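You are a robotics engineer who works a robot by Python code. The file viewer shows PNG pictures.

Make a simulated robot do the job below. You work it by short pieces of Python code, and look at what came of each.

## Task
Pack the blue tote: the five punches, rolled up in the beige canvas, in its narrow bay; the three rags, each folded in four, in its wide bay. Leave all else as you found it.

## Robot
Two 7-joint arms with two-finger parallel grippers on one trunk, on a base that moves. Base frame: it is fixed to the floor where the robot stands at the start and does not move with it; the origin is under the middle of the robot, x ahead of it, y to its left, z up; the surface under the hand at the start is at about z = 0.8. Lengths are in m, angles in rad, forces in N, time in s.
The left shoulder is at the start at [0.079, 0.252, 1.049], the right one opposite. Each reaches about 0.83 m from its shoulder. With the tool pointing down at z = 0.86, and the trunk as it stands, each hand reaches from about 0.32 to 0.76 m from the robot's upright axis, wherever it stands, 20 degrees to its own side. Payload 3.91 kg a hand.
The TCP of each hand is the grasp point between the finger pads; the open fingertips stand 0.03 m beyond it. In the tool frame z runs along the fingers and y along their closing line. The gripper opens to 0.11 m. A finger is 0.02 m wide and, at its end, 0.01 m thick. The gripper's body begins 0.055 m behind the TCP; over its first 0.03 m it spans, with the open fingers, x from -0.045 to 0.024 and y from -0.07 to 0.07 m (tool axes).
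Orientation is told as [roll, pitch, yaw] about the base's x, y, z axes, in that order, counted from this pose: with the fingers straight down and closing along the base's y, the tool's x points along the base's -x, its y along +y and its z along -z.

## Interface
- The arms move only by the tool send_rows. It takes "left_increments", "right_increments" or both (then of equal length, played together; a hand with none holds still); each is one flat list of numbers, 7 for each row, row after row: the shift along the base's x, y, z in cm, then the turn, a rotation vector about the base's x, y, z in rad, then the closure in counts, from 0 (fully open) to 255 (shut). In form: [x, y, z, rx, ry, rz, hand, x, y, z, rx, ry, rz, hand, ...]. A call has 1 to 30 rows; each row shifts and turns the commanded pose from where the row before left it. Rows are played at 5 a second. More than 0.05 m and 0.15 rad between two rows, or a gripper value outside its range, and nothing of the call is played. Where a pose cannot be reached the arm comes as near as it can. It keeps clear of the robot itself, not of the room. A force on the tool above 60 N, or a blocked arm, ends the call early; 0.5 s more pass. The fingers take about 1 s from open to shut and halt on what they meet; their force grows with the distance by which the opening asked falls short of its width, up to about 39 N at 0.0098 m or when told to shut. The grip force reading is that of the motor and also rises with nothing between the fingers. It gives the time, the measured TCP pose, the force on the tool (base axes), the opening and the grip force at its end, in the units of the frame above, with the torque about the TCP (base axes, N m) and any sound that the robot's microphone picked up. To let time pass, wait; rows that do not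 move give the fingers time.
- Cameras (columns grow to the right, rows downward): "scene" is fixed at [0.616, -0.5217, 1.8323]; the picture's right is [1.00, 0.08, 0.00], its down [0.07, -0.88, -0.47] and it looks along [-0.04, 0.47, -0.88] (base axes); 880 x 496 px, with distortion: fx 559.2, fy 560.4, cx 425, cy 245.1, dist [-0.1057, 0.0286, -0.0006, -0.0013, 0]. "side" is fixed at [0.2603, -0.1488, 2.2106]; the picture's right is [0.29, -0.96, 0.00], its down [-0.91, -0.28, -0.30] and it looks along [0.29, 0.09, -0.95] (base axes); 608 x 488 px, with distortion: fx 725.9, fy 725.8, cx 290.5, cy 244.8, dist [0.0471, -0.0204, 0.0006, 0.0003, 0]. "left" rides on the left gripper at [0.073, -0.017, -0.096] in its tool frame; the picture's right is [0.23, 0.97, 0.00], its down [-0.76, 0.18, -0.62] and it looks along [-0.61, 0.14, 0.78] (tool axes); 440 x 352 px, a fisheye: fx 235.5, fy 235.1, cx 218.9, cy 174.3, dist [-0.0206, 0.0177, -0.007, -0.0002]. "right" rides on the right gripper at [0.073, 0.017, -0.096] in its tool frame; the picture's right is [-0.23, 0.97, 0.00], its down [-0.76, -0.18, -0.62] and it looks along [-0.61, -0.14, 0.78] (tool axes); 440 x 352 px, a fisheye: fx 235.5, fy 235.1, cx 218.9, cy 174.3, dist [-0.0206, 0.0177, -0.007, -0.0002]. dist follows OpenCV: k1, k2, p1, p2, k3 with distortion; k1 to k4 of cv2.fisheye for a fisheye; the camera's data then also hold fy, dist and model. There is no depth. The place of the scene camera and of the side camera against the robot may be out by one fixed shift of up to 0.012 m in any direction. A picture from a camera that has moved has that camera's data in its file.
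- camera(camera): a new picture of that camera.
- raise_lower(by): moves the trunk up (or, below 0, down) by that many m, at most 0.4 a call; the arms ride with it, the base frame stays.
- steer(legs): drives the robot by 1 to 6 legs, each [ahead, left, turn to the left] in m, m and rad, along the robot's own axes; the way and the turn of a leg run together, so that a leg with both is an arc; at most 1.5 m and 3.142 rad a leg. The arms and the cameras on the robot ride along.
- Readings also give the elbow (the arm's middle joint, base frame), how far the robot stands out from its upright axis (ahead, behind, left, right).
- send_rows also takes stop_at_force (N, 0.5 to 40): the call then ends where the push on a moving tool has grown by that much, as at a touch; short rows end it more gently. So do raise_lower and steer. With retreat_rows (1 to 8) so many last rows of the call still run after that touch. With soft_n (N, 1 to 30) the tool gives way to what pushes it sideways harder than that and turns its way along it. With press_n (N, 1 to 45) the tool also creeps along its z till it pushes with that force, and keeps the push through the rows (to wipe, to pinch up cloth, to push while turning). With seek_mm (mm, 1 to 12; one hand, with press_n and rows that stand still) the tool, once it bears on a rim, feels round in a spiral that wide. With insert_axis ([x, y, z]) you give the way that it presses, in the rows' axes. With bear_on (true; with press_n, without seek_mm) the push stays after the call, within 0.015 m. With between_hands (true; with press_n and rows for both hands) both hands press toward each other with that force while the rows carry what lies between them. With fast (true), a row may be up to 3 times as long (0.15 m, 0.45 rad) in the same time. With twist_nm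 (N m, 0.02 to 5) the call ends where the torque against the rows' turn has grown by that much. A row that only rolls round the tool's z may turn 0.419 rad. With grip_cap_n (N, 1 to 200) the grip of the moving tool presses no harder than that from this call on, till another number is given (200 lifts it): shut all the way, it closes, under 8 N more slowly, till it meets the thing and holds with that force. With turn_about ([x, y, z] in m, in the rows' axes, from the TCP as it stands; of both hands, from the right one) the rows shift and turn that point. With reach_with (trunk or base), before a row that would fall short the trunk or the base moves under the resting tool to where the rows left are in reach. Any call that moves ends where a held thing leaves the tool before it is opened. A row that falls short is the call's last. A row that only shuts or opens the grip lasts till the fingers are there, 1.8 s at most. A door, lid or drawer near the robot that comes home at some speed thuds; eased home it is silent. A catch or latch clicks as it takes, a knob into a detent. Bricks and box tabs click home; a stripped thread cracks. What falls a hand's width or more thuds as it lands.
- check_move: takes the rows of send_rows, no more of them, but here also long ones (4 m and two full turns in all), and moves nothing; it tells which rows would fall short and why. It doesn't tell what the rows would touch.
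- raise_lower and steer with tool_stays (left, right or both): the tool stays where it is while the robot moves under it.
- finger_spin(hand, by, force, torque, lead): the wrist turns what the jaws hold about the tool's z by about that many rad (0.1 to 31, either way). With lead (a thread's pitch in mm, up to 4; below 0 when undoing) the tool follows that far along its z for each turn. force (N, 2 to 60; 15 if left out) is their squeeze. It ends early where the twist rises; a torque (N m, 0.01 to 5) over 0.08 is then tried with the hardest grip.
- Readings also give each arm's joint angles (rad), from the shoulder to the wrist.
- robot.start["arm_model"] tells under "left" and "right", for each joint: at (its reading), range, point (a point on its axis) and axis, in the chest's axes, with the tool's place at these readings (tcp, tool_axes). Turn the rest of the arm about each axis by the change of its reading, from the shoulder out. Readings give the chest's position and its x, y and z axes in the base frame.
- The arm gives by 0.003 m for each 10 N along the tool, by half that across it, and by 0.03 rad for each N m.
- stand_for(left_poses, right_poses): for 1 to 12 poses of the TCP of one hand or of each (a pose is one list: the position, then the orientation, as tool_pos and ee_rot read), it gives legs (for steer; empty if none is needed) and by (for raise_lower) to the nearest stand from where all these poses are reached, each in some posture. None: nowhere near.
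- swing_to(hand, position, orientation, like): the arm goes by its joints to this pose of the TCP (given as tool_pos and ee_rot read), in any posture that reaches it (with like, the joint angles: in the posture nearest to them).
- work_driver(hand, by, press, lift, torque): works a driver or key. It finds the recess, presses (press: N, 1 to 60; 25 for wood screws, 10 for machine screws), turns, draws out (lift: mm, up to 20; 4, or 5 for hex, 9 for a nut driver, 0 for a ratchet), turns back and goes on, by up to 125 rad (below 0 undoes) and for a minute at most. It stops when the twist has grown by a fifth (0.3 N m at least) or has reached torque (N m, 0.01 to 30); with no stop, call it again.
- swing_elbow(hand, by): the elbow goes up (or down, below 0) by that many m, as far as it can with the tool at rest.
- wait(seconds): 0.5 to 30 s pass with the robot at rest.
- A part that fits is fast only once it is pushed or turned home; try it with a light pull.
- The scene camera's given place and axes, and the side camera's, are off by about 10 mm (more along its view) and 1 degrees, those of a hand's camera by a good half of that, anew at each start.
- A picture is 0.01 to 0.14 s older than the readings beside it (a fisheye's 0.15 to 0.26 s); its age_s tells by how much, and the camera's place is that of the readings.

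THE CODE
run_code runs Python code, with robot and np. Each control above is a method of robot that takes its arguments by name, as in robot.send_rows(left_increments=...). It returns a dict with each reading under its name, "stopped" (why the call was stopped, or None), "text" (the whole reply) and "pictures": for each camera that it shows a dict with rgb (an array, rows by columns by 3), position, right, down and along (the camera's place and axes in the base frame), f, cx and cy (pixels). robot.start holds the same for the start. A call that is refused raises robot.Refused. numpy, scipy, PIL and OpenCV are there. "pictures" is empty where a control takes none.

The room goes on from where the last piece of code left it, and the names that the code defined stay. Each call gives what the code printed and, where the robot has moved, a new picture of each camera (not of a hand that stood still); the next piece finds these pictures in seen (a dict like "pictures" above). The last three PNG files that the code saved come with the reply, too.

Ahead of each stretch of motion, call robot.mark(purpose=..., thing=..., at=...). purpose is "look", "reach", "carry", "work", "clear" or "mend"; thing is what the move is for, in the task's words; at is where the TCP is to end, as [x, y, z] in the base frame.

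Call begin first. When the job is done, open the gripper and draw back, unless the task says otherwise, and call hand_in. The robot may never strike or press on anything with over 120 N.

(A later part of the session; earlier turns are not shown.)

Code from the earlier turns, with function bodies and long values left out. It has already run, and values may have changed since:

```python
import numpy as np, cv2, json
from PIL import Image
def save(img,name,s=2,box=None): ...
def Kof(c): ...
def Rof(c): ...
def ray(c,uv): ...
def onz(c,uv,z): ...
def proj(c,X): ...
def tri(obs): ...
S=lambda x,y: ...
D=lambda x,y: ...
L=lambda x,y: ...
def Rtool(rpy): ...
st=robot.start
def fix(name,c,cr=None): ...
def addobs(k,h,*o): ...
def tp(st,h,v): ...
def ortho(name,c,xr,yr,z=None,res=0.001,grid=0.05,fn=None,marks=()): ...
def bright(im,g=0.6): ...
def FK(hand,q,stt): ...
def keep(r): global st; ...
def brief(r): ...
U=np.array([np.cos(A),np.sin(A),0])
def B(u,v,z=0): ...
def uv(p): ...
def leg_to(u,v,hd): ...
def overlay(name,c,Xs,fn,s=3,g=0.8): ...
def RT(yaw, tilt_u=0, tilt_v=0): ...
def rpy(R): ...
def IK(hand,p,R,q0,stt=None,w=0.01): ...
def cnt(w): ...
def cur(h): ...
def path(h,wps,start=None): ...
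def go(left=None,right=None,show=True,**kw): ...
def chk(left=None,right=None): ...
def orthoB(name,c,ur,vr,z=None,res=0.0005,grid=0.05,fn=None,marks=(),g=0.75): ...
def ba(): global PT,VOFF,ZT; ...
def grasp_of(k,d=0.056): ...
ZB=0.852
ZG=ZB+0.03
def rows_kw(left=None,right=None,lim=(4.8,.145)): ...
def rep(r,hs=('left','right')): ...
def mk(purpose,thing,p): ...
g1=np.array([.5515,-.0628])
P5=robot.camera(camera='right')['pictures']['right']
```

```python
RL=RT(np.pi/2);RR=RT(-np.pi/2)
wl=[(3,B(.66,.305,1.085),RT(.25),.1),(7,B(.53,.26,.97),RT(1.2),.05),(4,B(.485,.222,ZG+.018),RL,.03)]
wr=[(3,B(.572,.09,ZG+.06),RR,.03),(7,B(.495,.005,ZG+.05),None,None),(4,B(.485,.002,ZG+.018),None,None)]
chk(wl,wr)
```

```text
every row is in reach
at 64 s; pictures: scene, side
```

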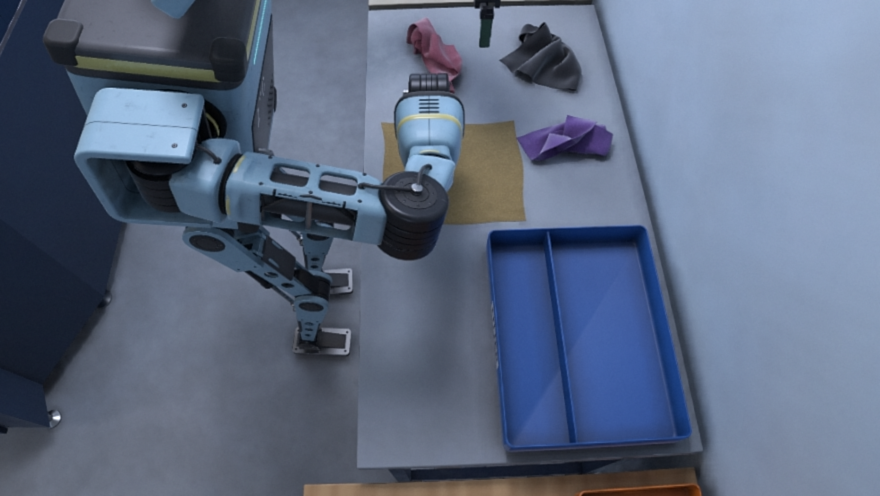

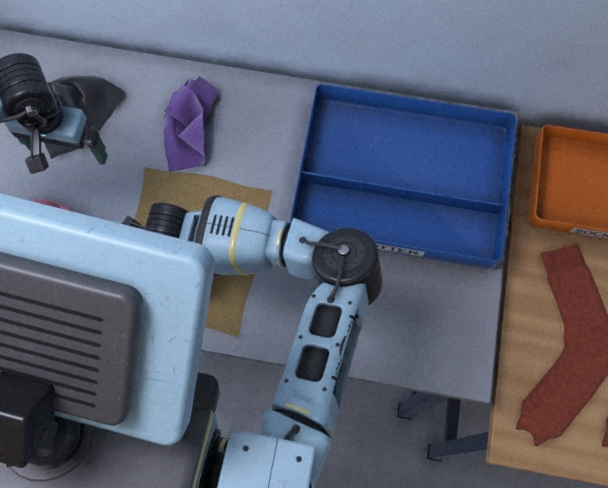

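```python
mk('reach','beige canvas',B(.485,.002,ZG+.018))
go(wl,wr)
def tips(h,z=None):
    w=st[h+'_width']/2
    return [uv(tp(st,h,[x,s*y,.03])) for x in(-.01,.01) for s in(-1,1) for y in(w,w+.01)]
def cam(n): return robot.camera(camera=n)['pictures'][n]
cl,cr=cam('left'),cam('right')
orthoB('left',cl,(.42,.60),(.12,.30),z=ZB,res=.00025,fn='a.png',grid=.02,marks=tips('left'))
orthoB('right',cr,(.42,.60),(-.08,.10),z=ZB,res=.00025,fn='b.png',grid=.02,marks=tips('right'));
```

```text
t 67.2 stopped: None
  left uvz [0.485 0.222 0.9  ] rpy [-0.002, 0.0, 1.674] w 0.0302 gf 0.1 F [-0.1, 0.2, -0.2] T [-0.02, 0.0, 0.0] q [1.873, 0.473, -2.178, 2.225, -1.892, 1.082, 0.246]
  right uvz [0.4846 0.0022 0.8999] rpy [-0.002, -0.009, -1.475] w 0.0309 gf 0.0 F [-0.4, -0.2, -0.1] T [0.03, -0.06, 0.0] q [1.613, 0.541, -1.895, 2.203, -1.953, 1.344, 0.166]
at 67 s; pictures: scene, right, left, side, a.png, b.png
```

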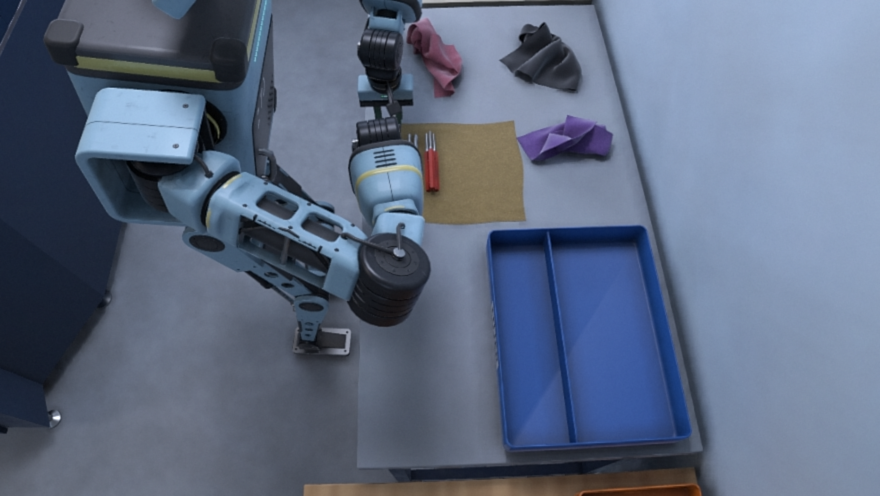

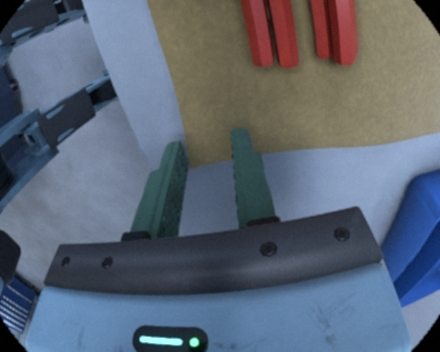

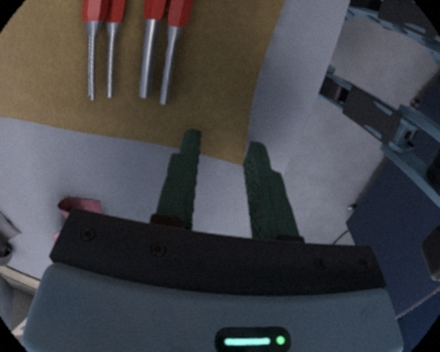

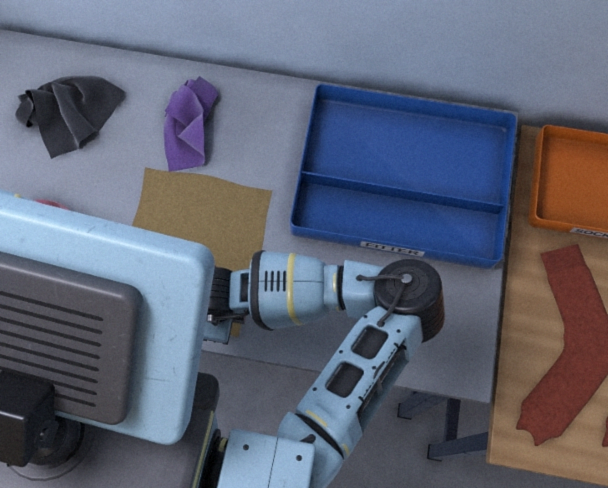

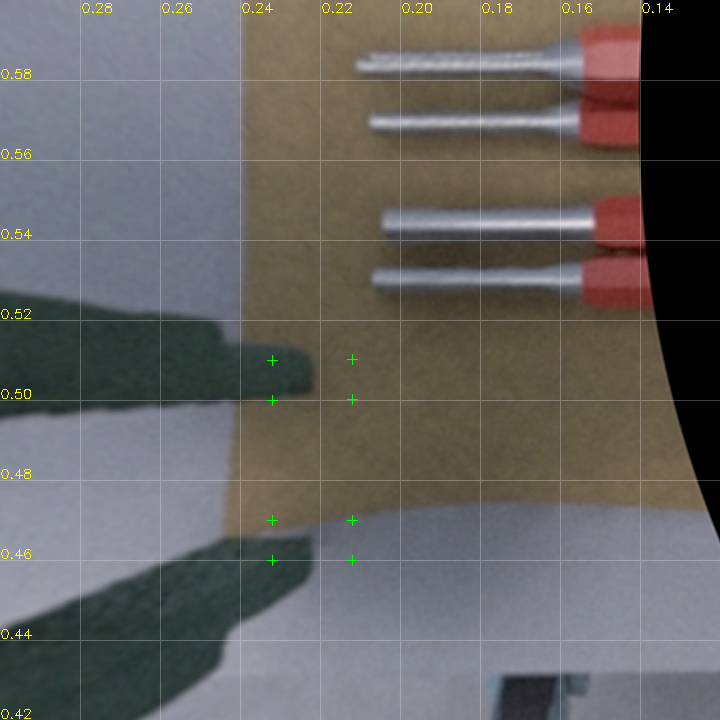

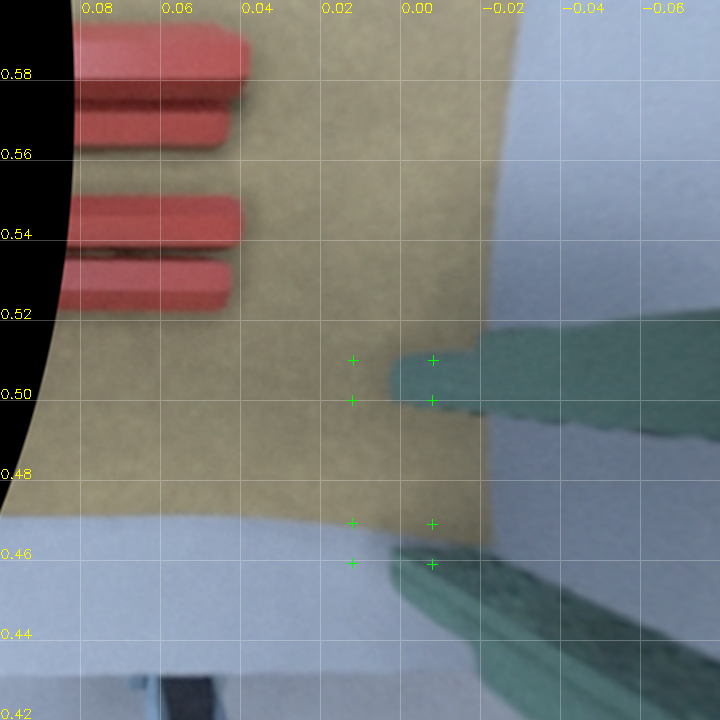

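```python
mk('reach','beige canvas',B(.489,.002,ZG))
go([(2,B(.491,.222,ZG+.003),RL,None)],[(2,B(.489,.002,ZG+.003),RR,None)],show=False)
r=go([(3,None,None,None)],[(3,None,None,None)],press_n=4)
pl,pr=cur('left')[0],cur('right')[0]
r=go([(4,pl+.012*U,None,0.0),(2,None,None,None)],[(4,pr+.012*U,None,0.0),(2,None,None,None)],press_n=4)
cl,cr=cam('left'),cam('right')
save(bright(cl['rgb'],.7),'a.png',3,(60,0,380,260));save(bright(cr['rgb'],.7),'b.png',3,(60,0,380,260))
```

```text
t 69.2 stopped: None
  left uvz [0.4915 0.2218 0.8821] rpy [-0.002, 0.0, 1.672] w 0.0302 gf 0.0 F [0.0, 0.3, 3.3] T [0.03, -0.01, 0.0] q [1.845, 0.456, -2.208, 2.175, -1.916, 1.049, 0.23]
  right uvz [0.4892 0.0019 0.8829] rpy [0.0, 0.007, -1.464] w 0.0299 gf 0.0 F [-0.2, -0.2, 5.7] T [-0.08, -0.06, 0.0] q [1.58, 0.545, -1.911, 2.164, -1.991, 1.307, 0.129]
t 70.8 stopped: None
  left uvz [0.5026 0.2213 0.8823] rpy [0.0, 0.004, 1.663] w 0.0021 gf 28.2 F [-0.6, -1.1, 2.9] T [-0.03, 0.0, 0.0] q [1.848, 0.457, -2.201, 2.142, -1.888, 1.038, 0.178]
  right uvz [0.5004 0.0031 0.8837] rpy [0.002, 0.011, -1.461] w 0.0023 gf 24.0 F [-0.9, 2.0, 4.2] T [0.06, -0.02, 0.01] q [1.585, 0.545, -1.901, 2.133, -1.974, 1.299, 0.093]
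at 71 s; pictures: scene, right, left, side, a.png, b.png
```

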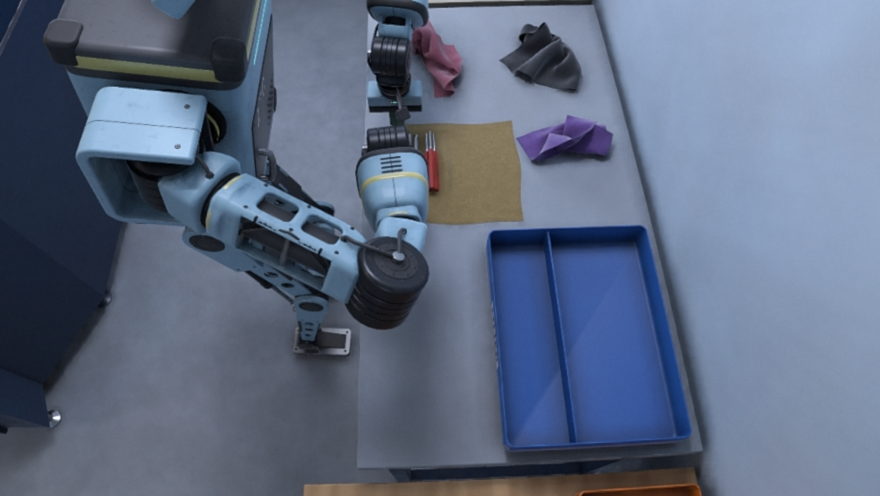

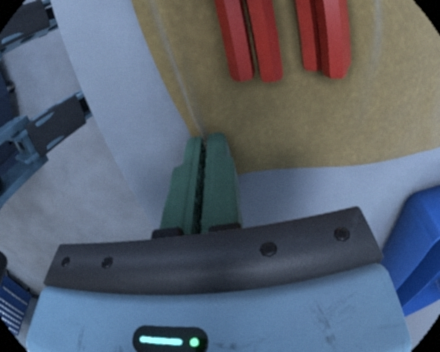

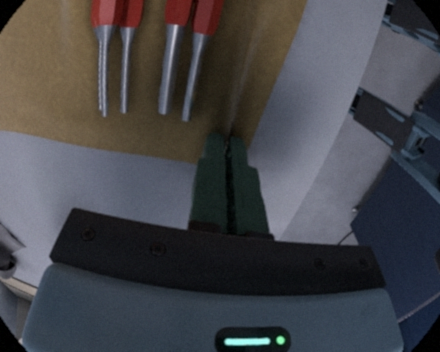

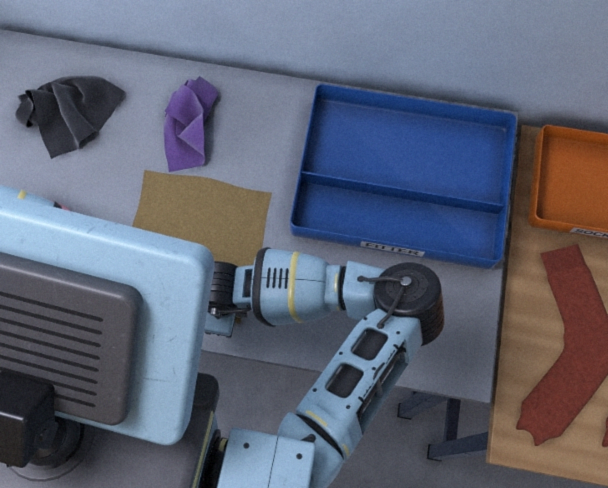

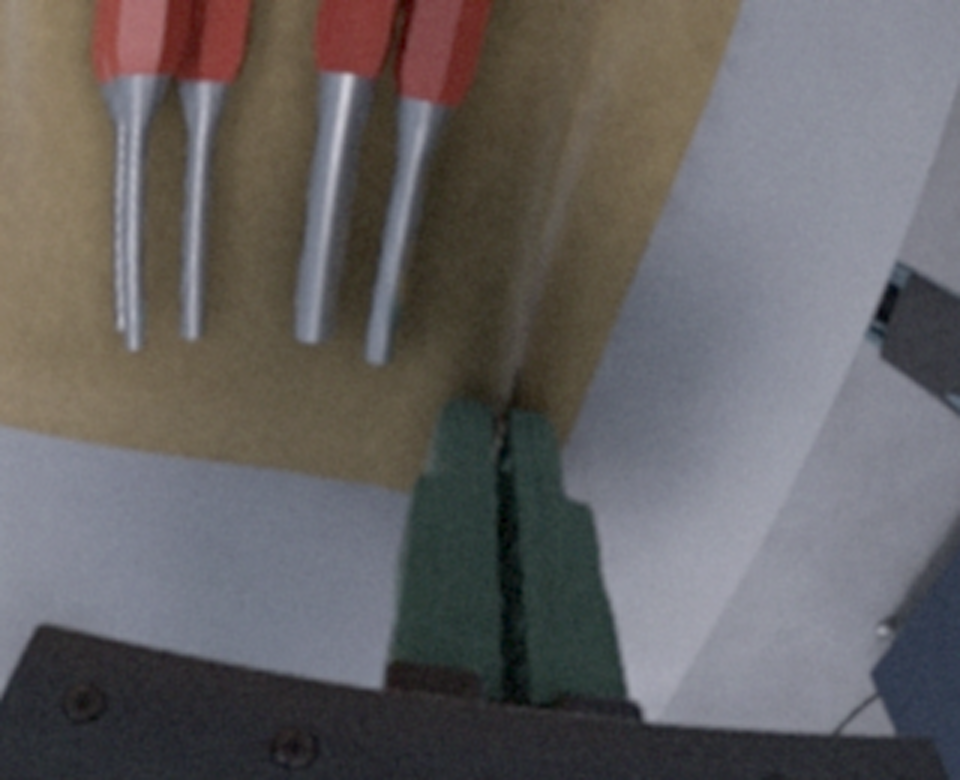

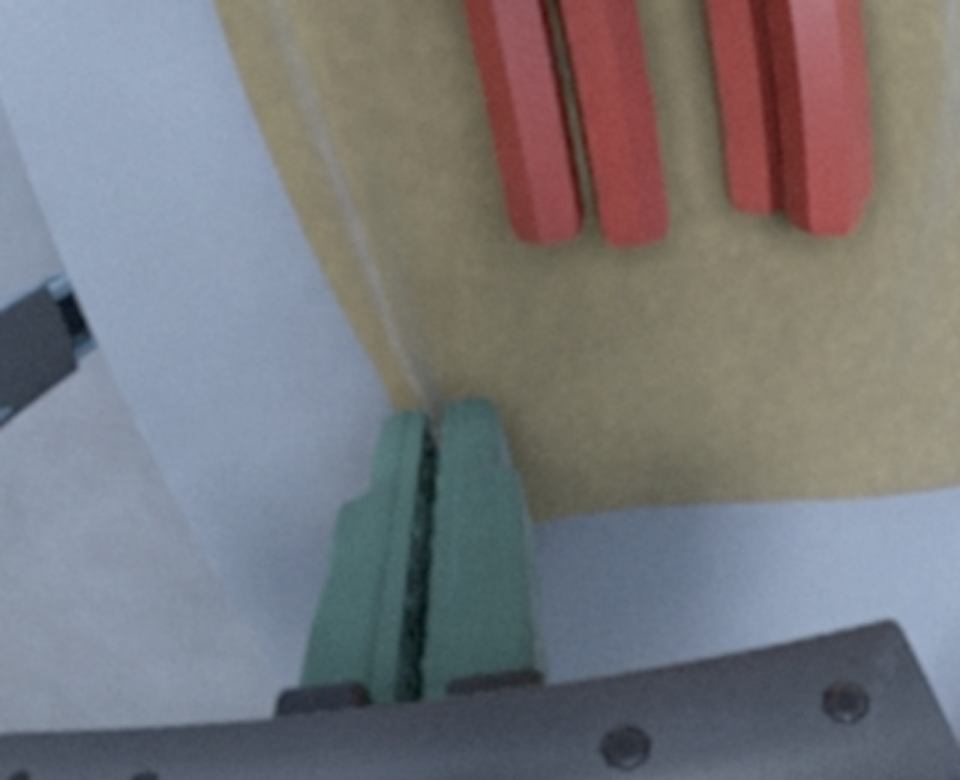

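```python
def T(u,v,h,R): return B(u,v,ZB+h)-0.03*R[:,2]   # TCP for a fingertip place h above the bench
def wp(n,u,v,h,R,w=None): return (n,T(u,v,h,R),R,w)
mk('work','beige canvas',T(.548,.002,.043,RR))
seq=[(3,.517,.024,.05),(4,.548,.043,.2)]
r=go([wp(n,u,.2225,h,RT(np.pi/2,0,t)) for n,u,h,t in seq],[wp(n,u,.002,h,RT(-np.pi/2,0,t)) for n,u,h,t in seq])
cl,cr=cam('left'),cam('right')
save(bright(cl['rgb'],.7),'a.png',3,(60,0,380,260));save(bright(cr['rgb'],.7),'b.png',3,(60,0,380,260))
```

```text
t 72.7 stopped: None
  left uvz [0.5544 0.2231 0.9226] rpy [0.202, -0.007, 1.677] w 0.0021 gf 28.2 F [-0.2, -2.6, -0.8] T [-0.08, -0.06, 0.03] q [1.89, 0.475, -2.084, 1.895, -1.428, 1.145, -0.241]
  right uvz [0.5548 0.0016 0.9227] rpy [-0.201, -0.007, -1.478] w 0.0023 gf 23.5 F [-1.1, 2.4, -0.1] T [0.08, -0.11, -0.01] q [1.649, 0.518, -1.784, 1.874, -1.585, 1.382, -0.208]
at 73 s; pictures: scene, right, left, side, a.png, b.png
```

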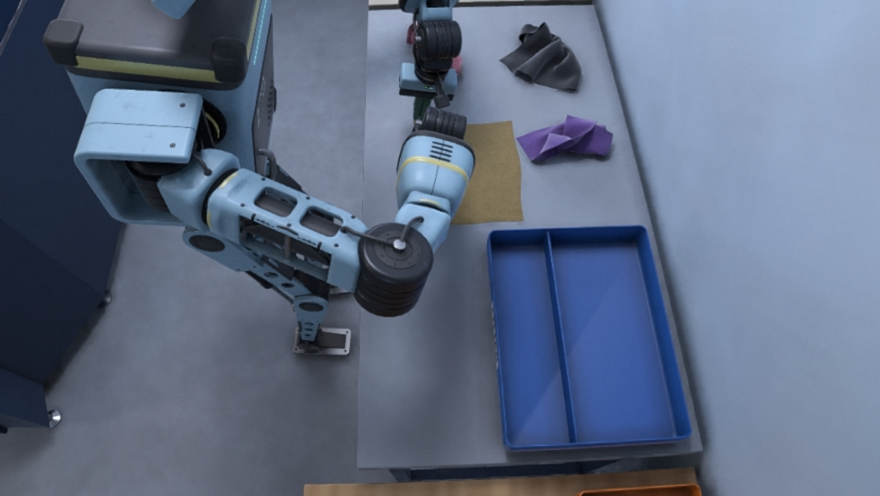

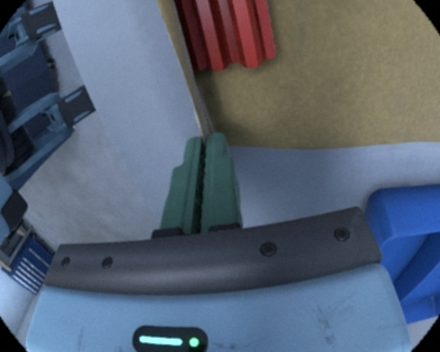

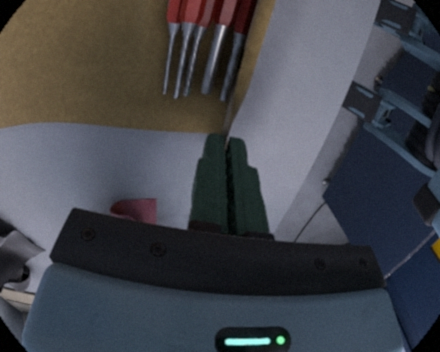

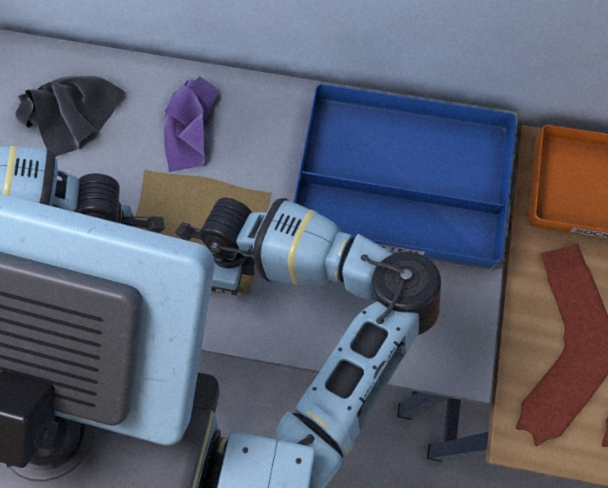

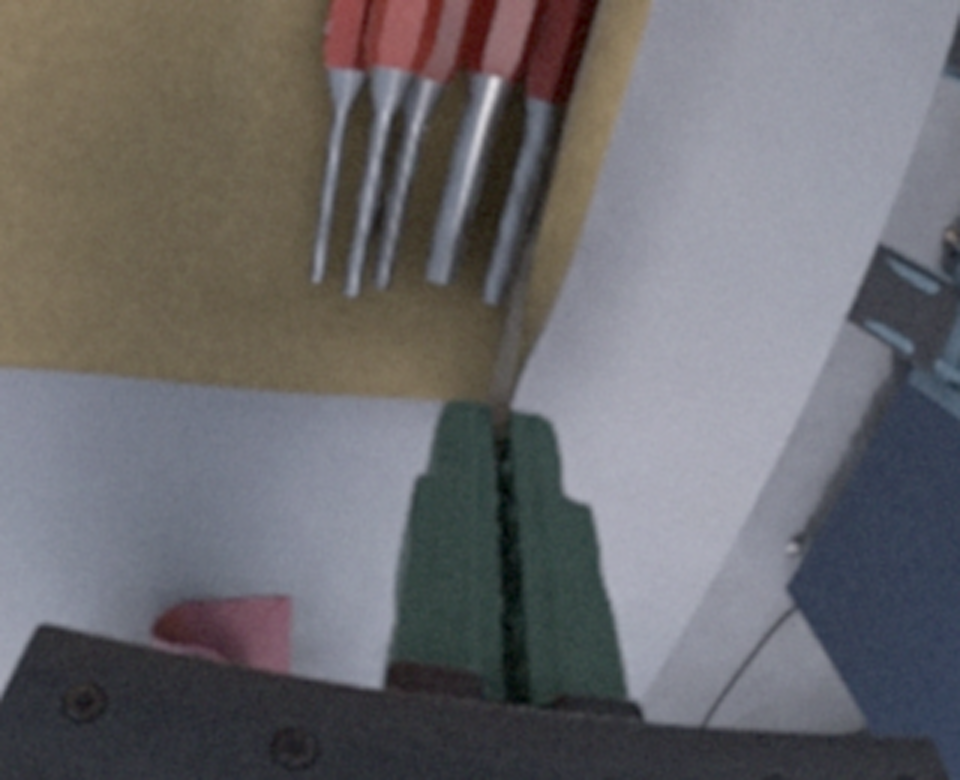

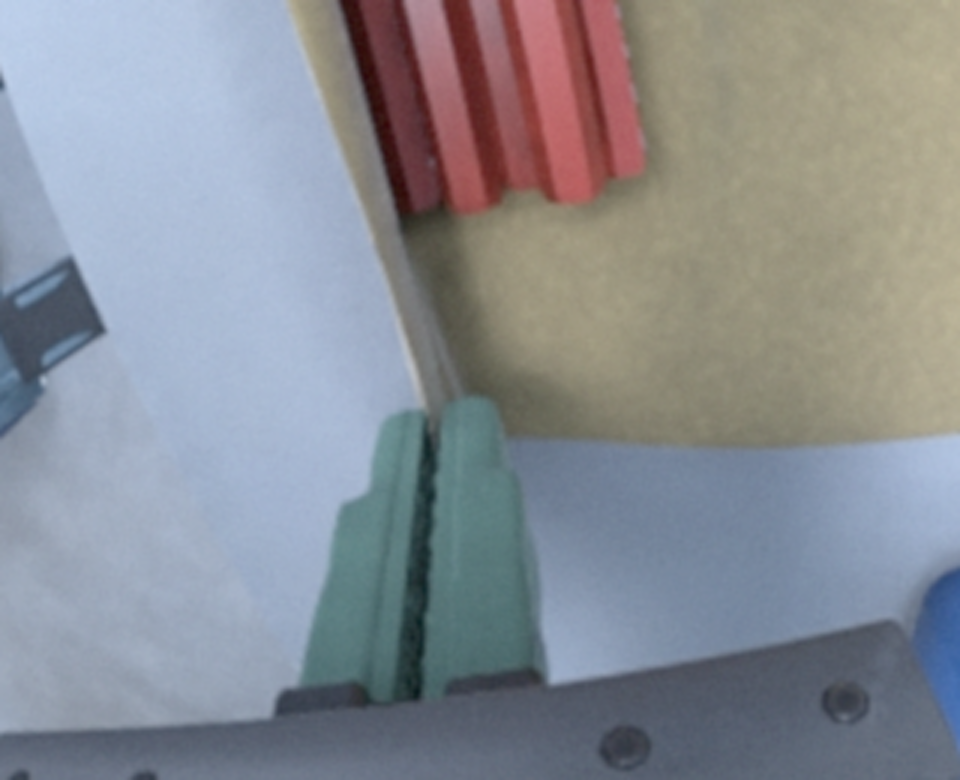

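```python
seq=[(4,.585,.045,.5),(4,.612,.032,.8)]
wl=[wp(n,u,.222,h,RT(np.pi/2,0,t)) for n,u,h,t in seq];wr=[wp(n,u,.0025,h,RT(-np.pi/2,0,t)) for n,u,h,t in seq]
chk(wl,wr)
mk('work','beige canvas',wr[-1][1])
r=go(wl,wr)
cl,cr=cam('left'),cam('right')
save(bright(cl['rgb'],.7),'a.png',3,(60,0,380,260));save(bright(cr['rgb'],.7),'b.png',3,(60,0,380,260))
save(bright(cam('scene')['rgb'],.8),'c.png',5,(360,100,560,260))
```

```text
every row is in reach
t 75.2 stopped: None
  left uvz [0.6337 0.2224 0.9048] rpy [0.798, 0.009, 1.671] w 0.0021 gf 28.4 F [-0.4, -1.4, -0.1] T [-0.05, -0.06, 0.06] q [1.616, 0.155, -1.979, 0.86, -0.92, 1.758, -0.935]
  right uvz [0.6332 0.0024 0.9056] rpy [-0.805, 0.002, -1.468] w 0.0023 gf 23.9 F [-0.7, 0.7, 0.0] T [0.07, -0.06, -0.06] q [1.513, 0.143, -1.723, 0.82, -1.14, 1.868, -0.873]
at 76 s; pictures: scene, right, left, side, a.png, b.png, c.png
```

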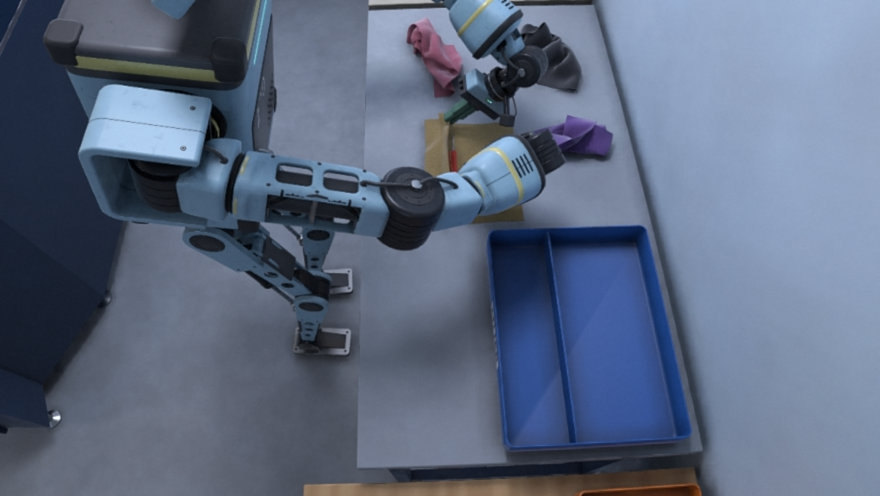

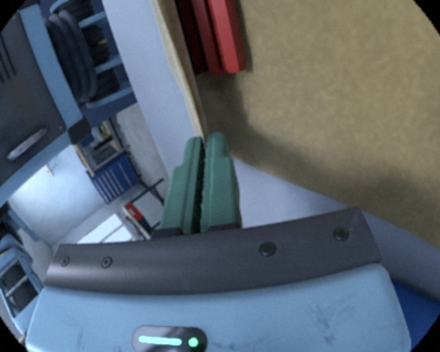

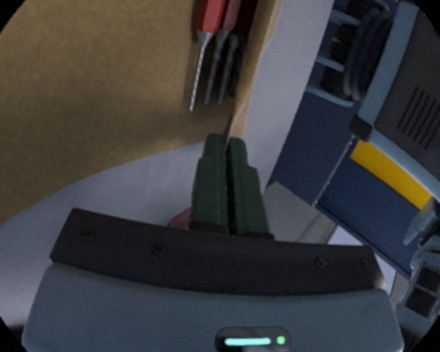

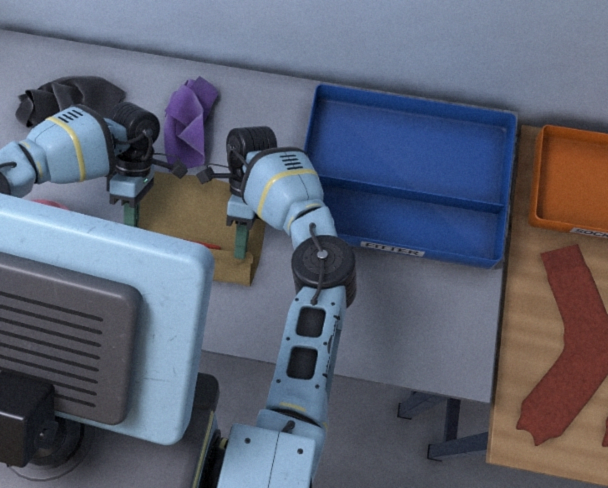

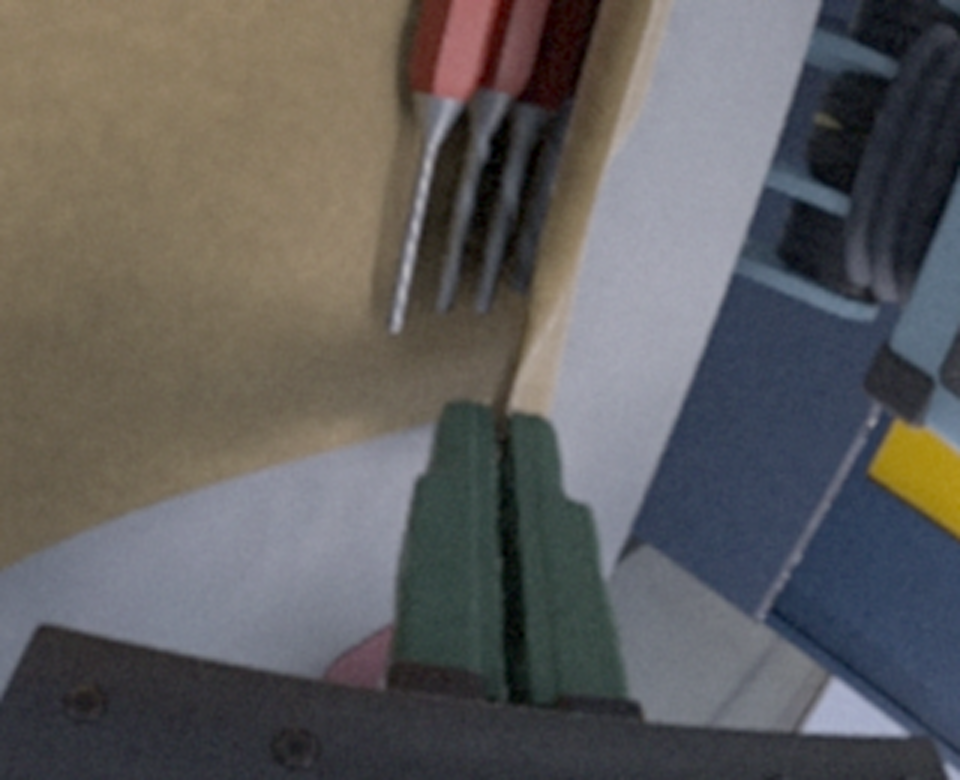

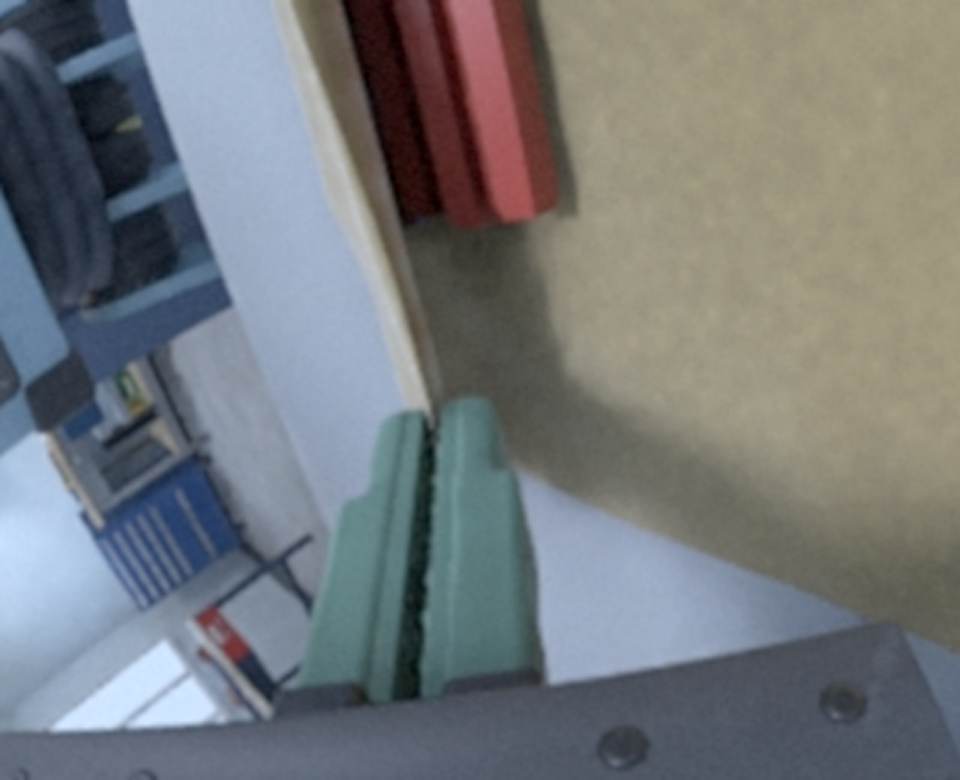

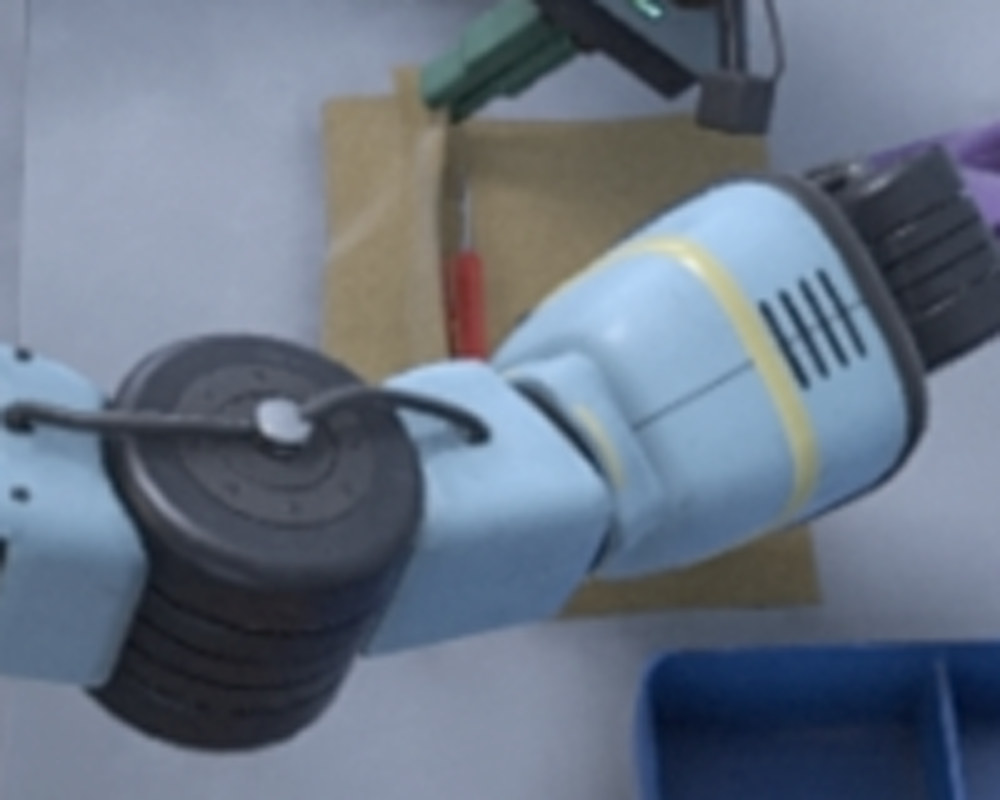

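```python
cs=cam('scene');cd=cam('side')
fl,fr,fs=fix('left',cl),fix('right',cr),fix('scene',cs)
def Q(x,y,s,ox,oy): return (ox+(x+.5)/s-.5,oy+(y+.5)/s-.5)
for p in [(394,332),(443,313),(483,312),(519,290),(438,97),(491,95),(528,104)]: print(uv(onz(fl,Q(*p,3,60,0),ZB+.007)))
print('sh',tri([(fl,Q(438,97,3,60,0)),(fs,Q(467,255,5,360,100))]),uv(tri([(fl,Q(438,97,3,60,0)),(fs,Q(467,255,5,360,100))])[0]))
for p in [(525,213),(470,220),(420,215)]: print(uv(onz(fr,Q(*p,3,60,0),ZB+.007)))
orthoB('scene',cs,(.45,.8),(-.1,.3),z=ZB+.01,res=.0004,fn='a.png',grid=.02)
orthoB('side',cd,(.45,.8),(-.1,.3),z=ZB+.01,res=.0004,fn='b.png',grid=.02);
```

```text
[0.6232 0.2047 0.859 ]
[0.6096 0.2023 0.859 ]
[0.5961 0.2039 0.859 ]
[0.5846 0.1993 0.859 ]
[0.6236 0.1546 0.859 ]
[0.6097 0.1527 0.859 ]
[0.5979 0.1534 0.859 ]
sh (array([0.6028, 0.2151, 0.8552]), [array([-1.3, -1.9]), array([-0.3, -0.5])]) [0.6213 0.1539 0.8552]
[0.6226 0.0444 0.859 ]
[0.6061 0.0424 0.859 ]
[0.5895 0.0434 0.859 ]
at 76 s; pictures: a.png, b.png
```

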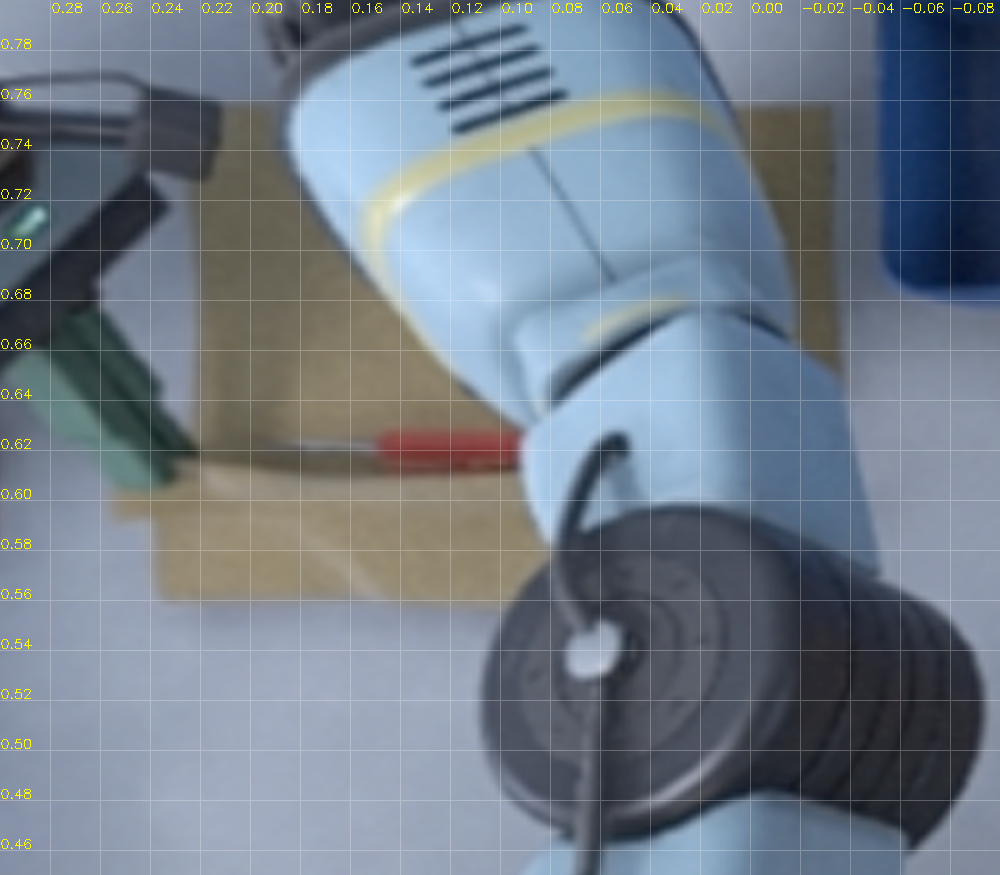

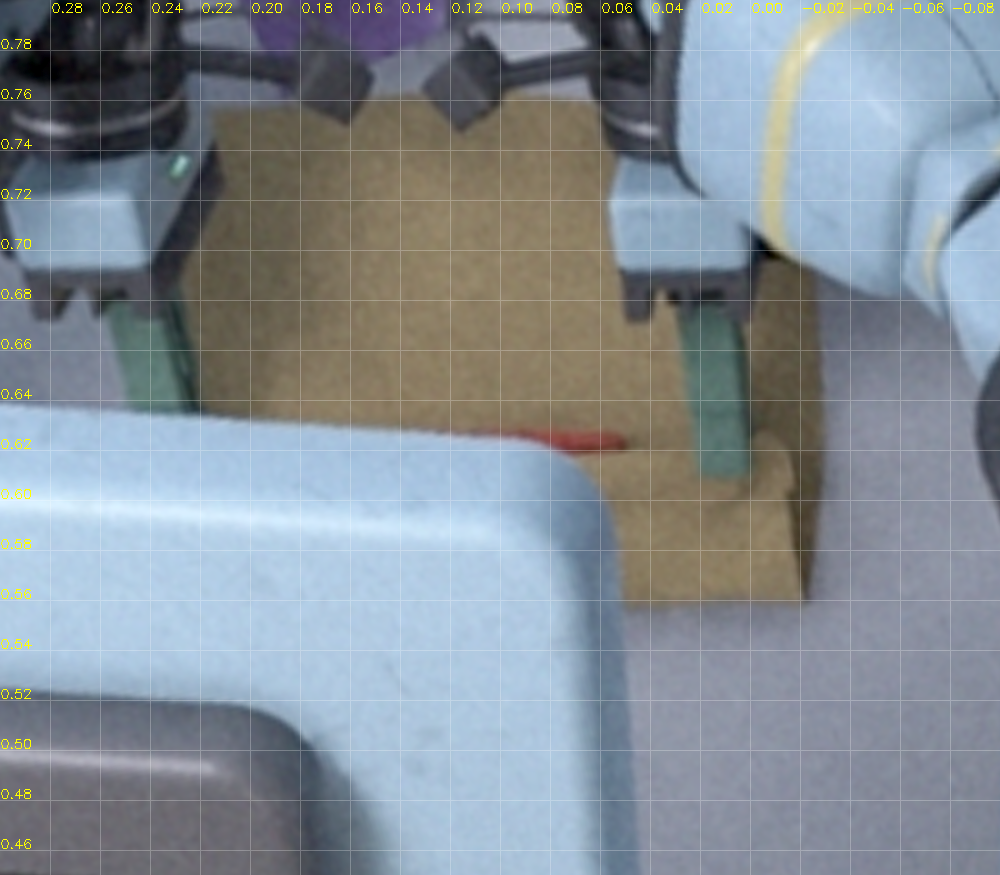

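```python
def two(seq,vl,vr,w=None):
    return [wp(n,u,vl,h,RT(np.pi/2,0,t),w) for n,u,h,t in seq],[wp(n,u,vr,h,RT(-np.pi/2,0,t),w) for n,u,h,t in seq]
def looks(box=(60,0,380,260),sbox=(360,100,560,260),g=.7):
    global cl,cr,cs,cd
    cl,cr,cs,cd=cam('left'),cam('right'),cam('scene'),cam('side')
    save(bright(cl['rgb'],g),'a.png',3,box);save(bright(cr['rgb'],g),'b.png',3,box);save(bright(cs['rgb'],.8),'c.png',5,sbox)
wl,wr=two([(3,.642,.03,.5),(3,.662,.018,.2),(2,.664,.007,.05)],.224,.004)
mk('work','beige canvas',wr[-1][1])
r=go(wl,wr);looks()
```

```text
t 78.1 stopped: None
  left uvz [0.665  0.2236 0.8891] rpy [0.051, 0.0, 1.672] w 0.0021 gf 28.4 F [0.3, -1.6, 0.7] T [-0.08, 0.06, 0.01] q [1.836, 0.358, -2.124, 1.515, -1.443, 1.056, -0.468]
  right uvz [0.6657 0.004  0.8891] rpy [-0.044, 0.007, -1.47] w 0.0023 gf 23.8 F [0.1, 1.8, 2.8] T [0.06, 0.01, -0.01] q [1.644, 0.396, -1.833, 1.496, -1.649, 1.255, -0.449]
at 78 s; pictures: scene, right, left, side, a.png, b.png, c.png
```

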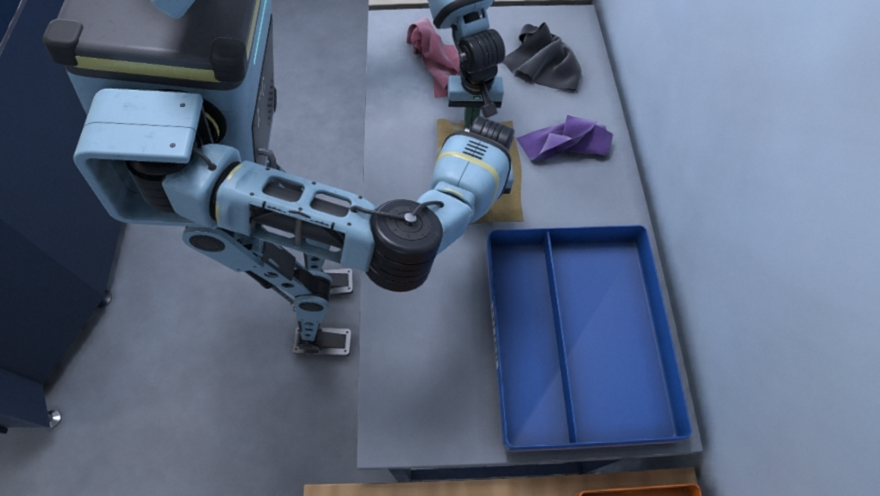

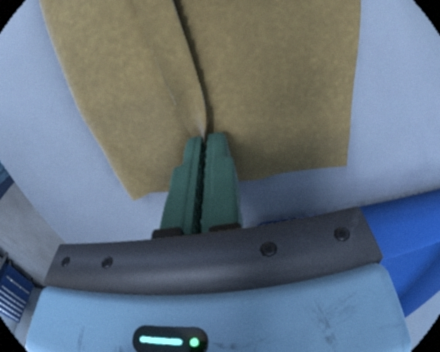

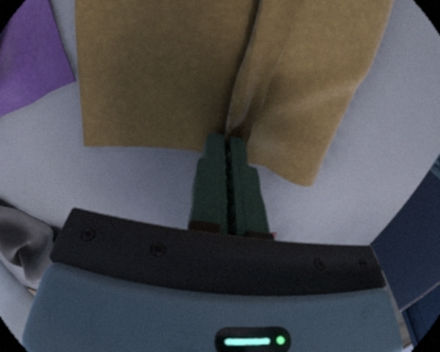

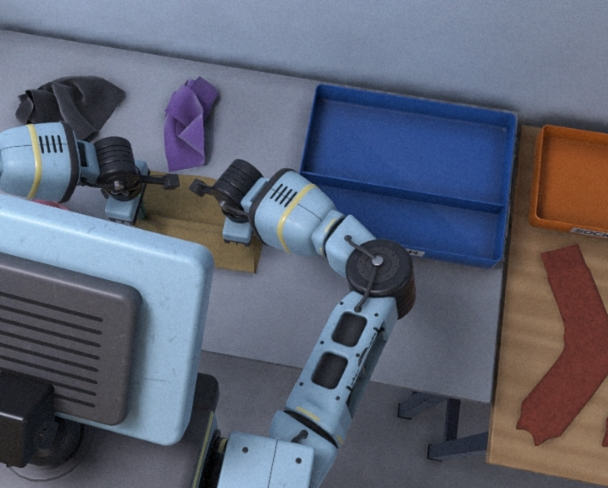

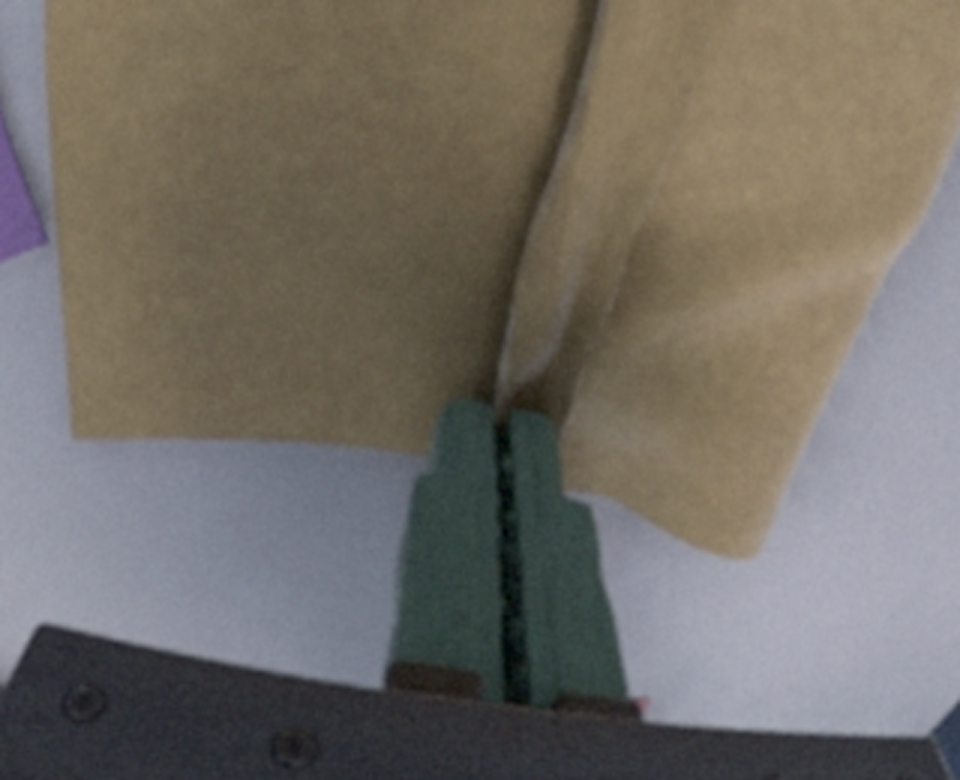

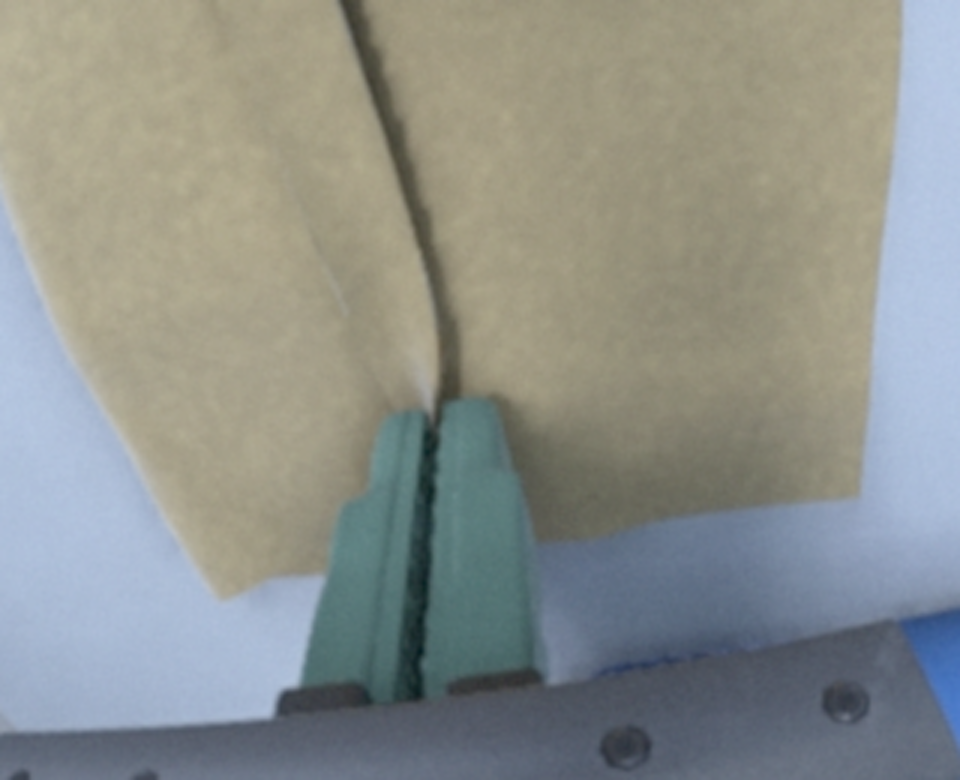

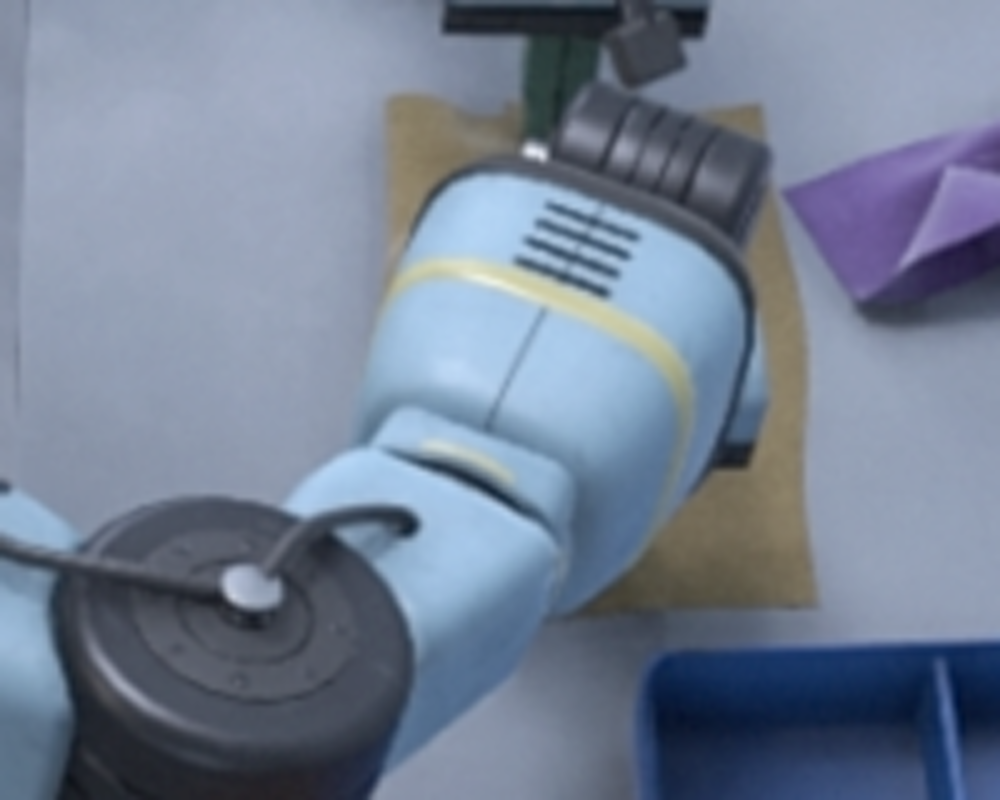

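```python
def enh(im,lo=1,hi=99.5):
    a=im.astype(float);l,h=np.percentile(a,[lo,hi]);return np.clip((a-l)/(h-l)*255,0,255).astype(np.uint8)
a=orthoB('left',cl,(.56,.78),(.10,.28),z=ZB+.01,res=.0003,grid=.02,g=.6)
b=orthoB('right',cr,(.56,.78),(-.06,.12),z=ZB+.01,res=.0003,grid=.02,g=1)
Image.fromarray(np.hstack([a,b])).save('a.png')
orthoB('side',cd,(.52,.8),(-.1,.3),z=ZB+.01,res=.0004,fn='b.png',grid=.02);
```

```text
at 78 s; pictures: a.png, b.png
```

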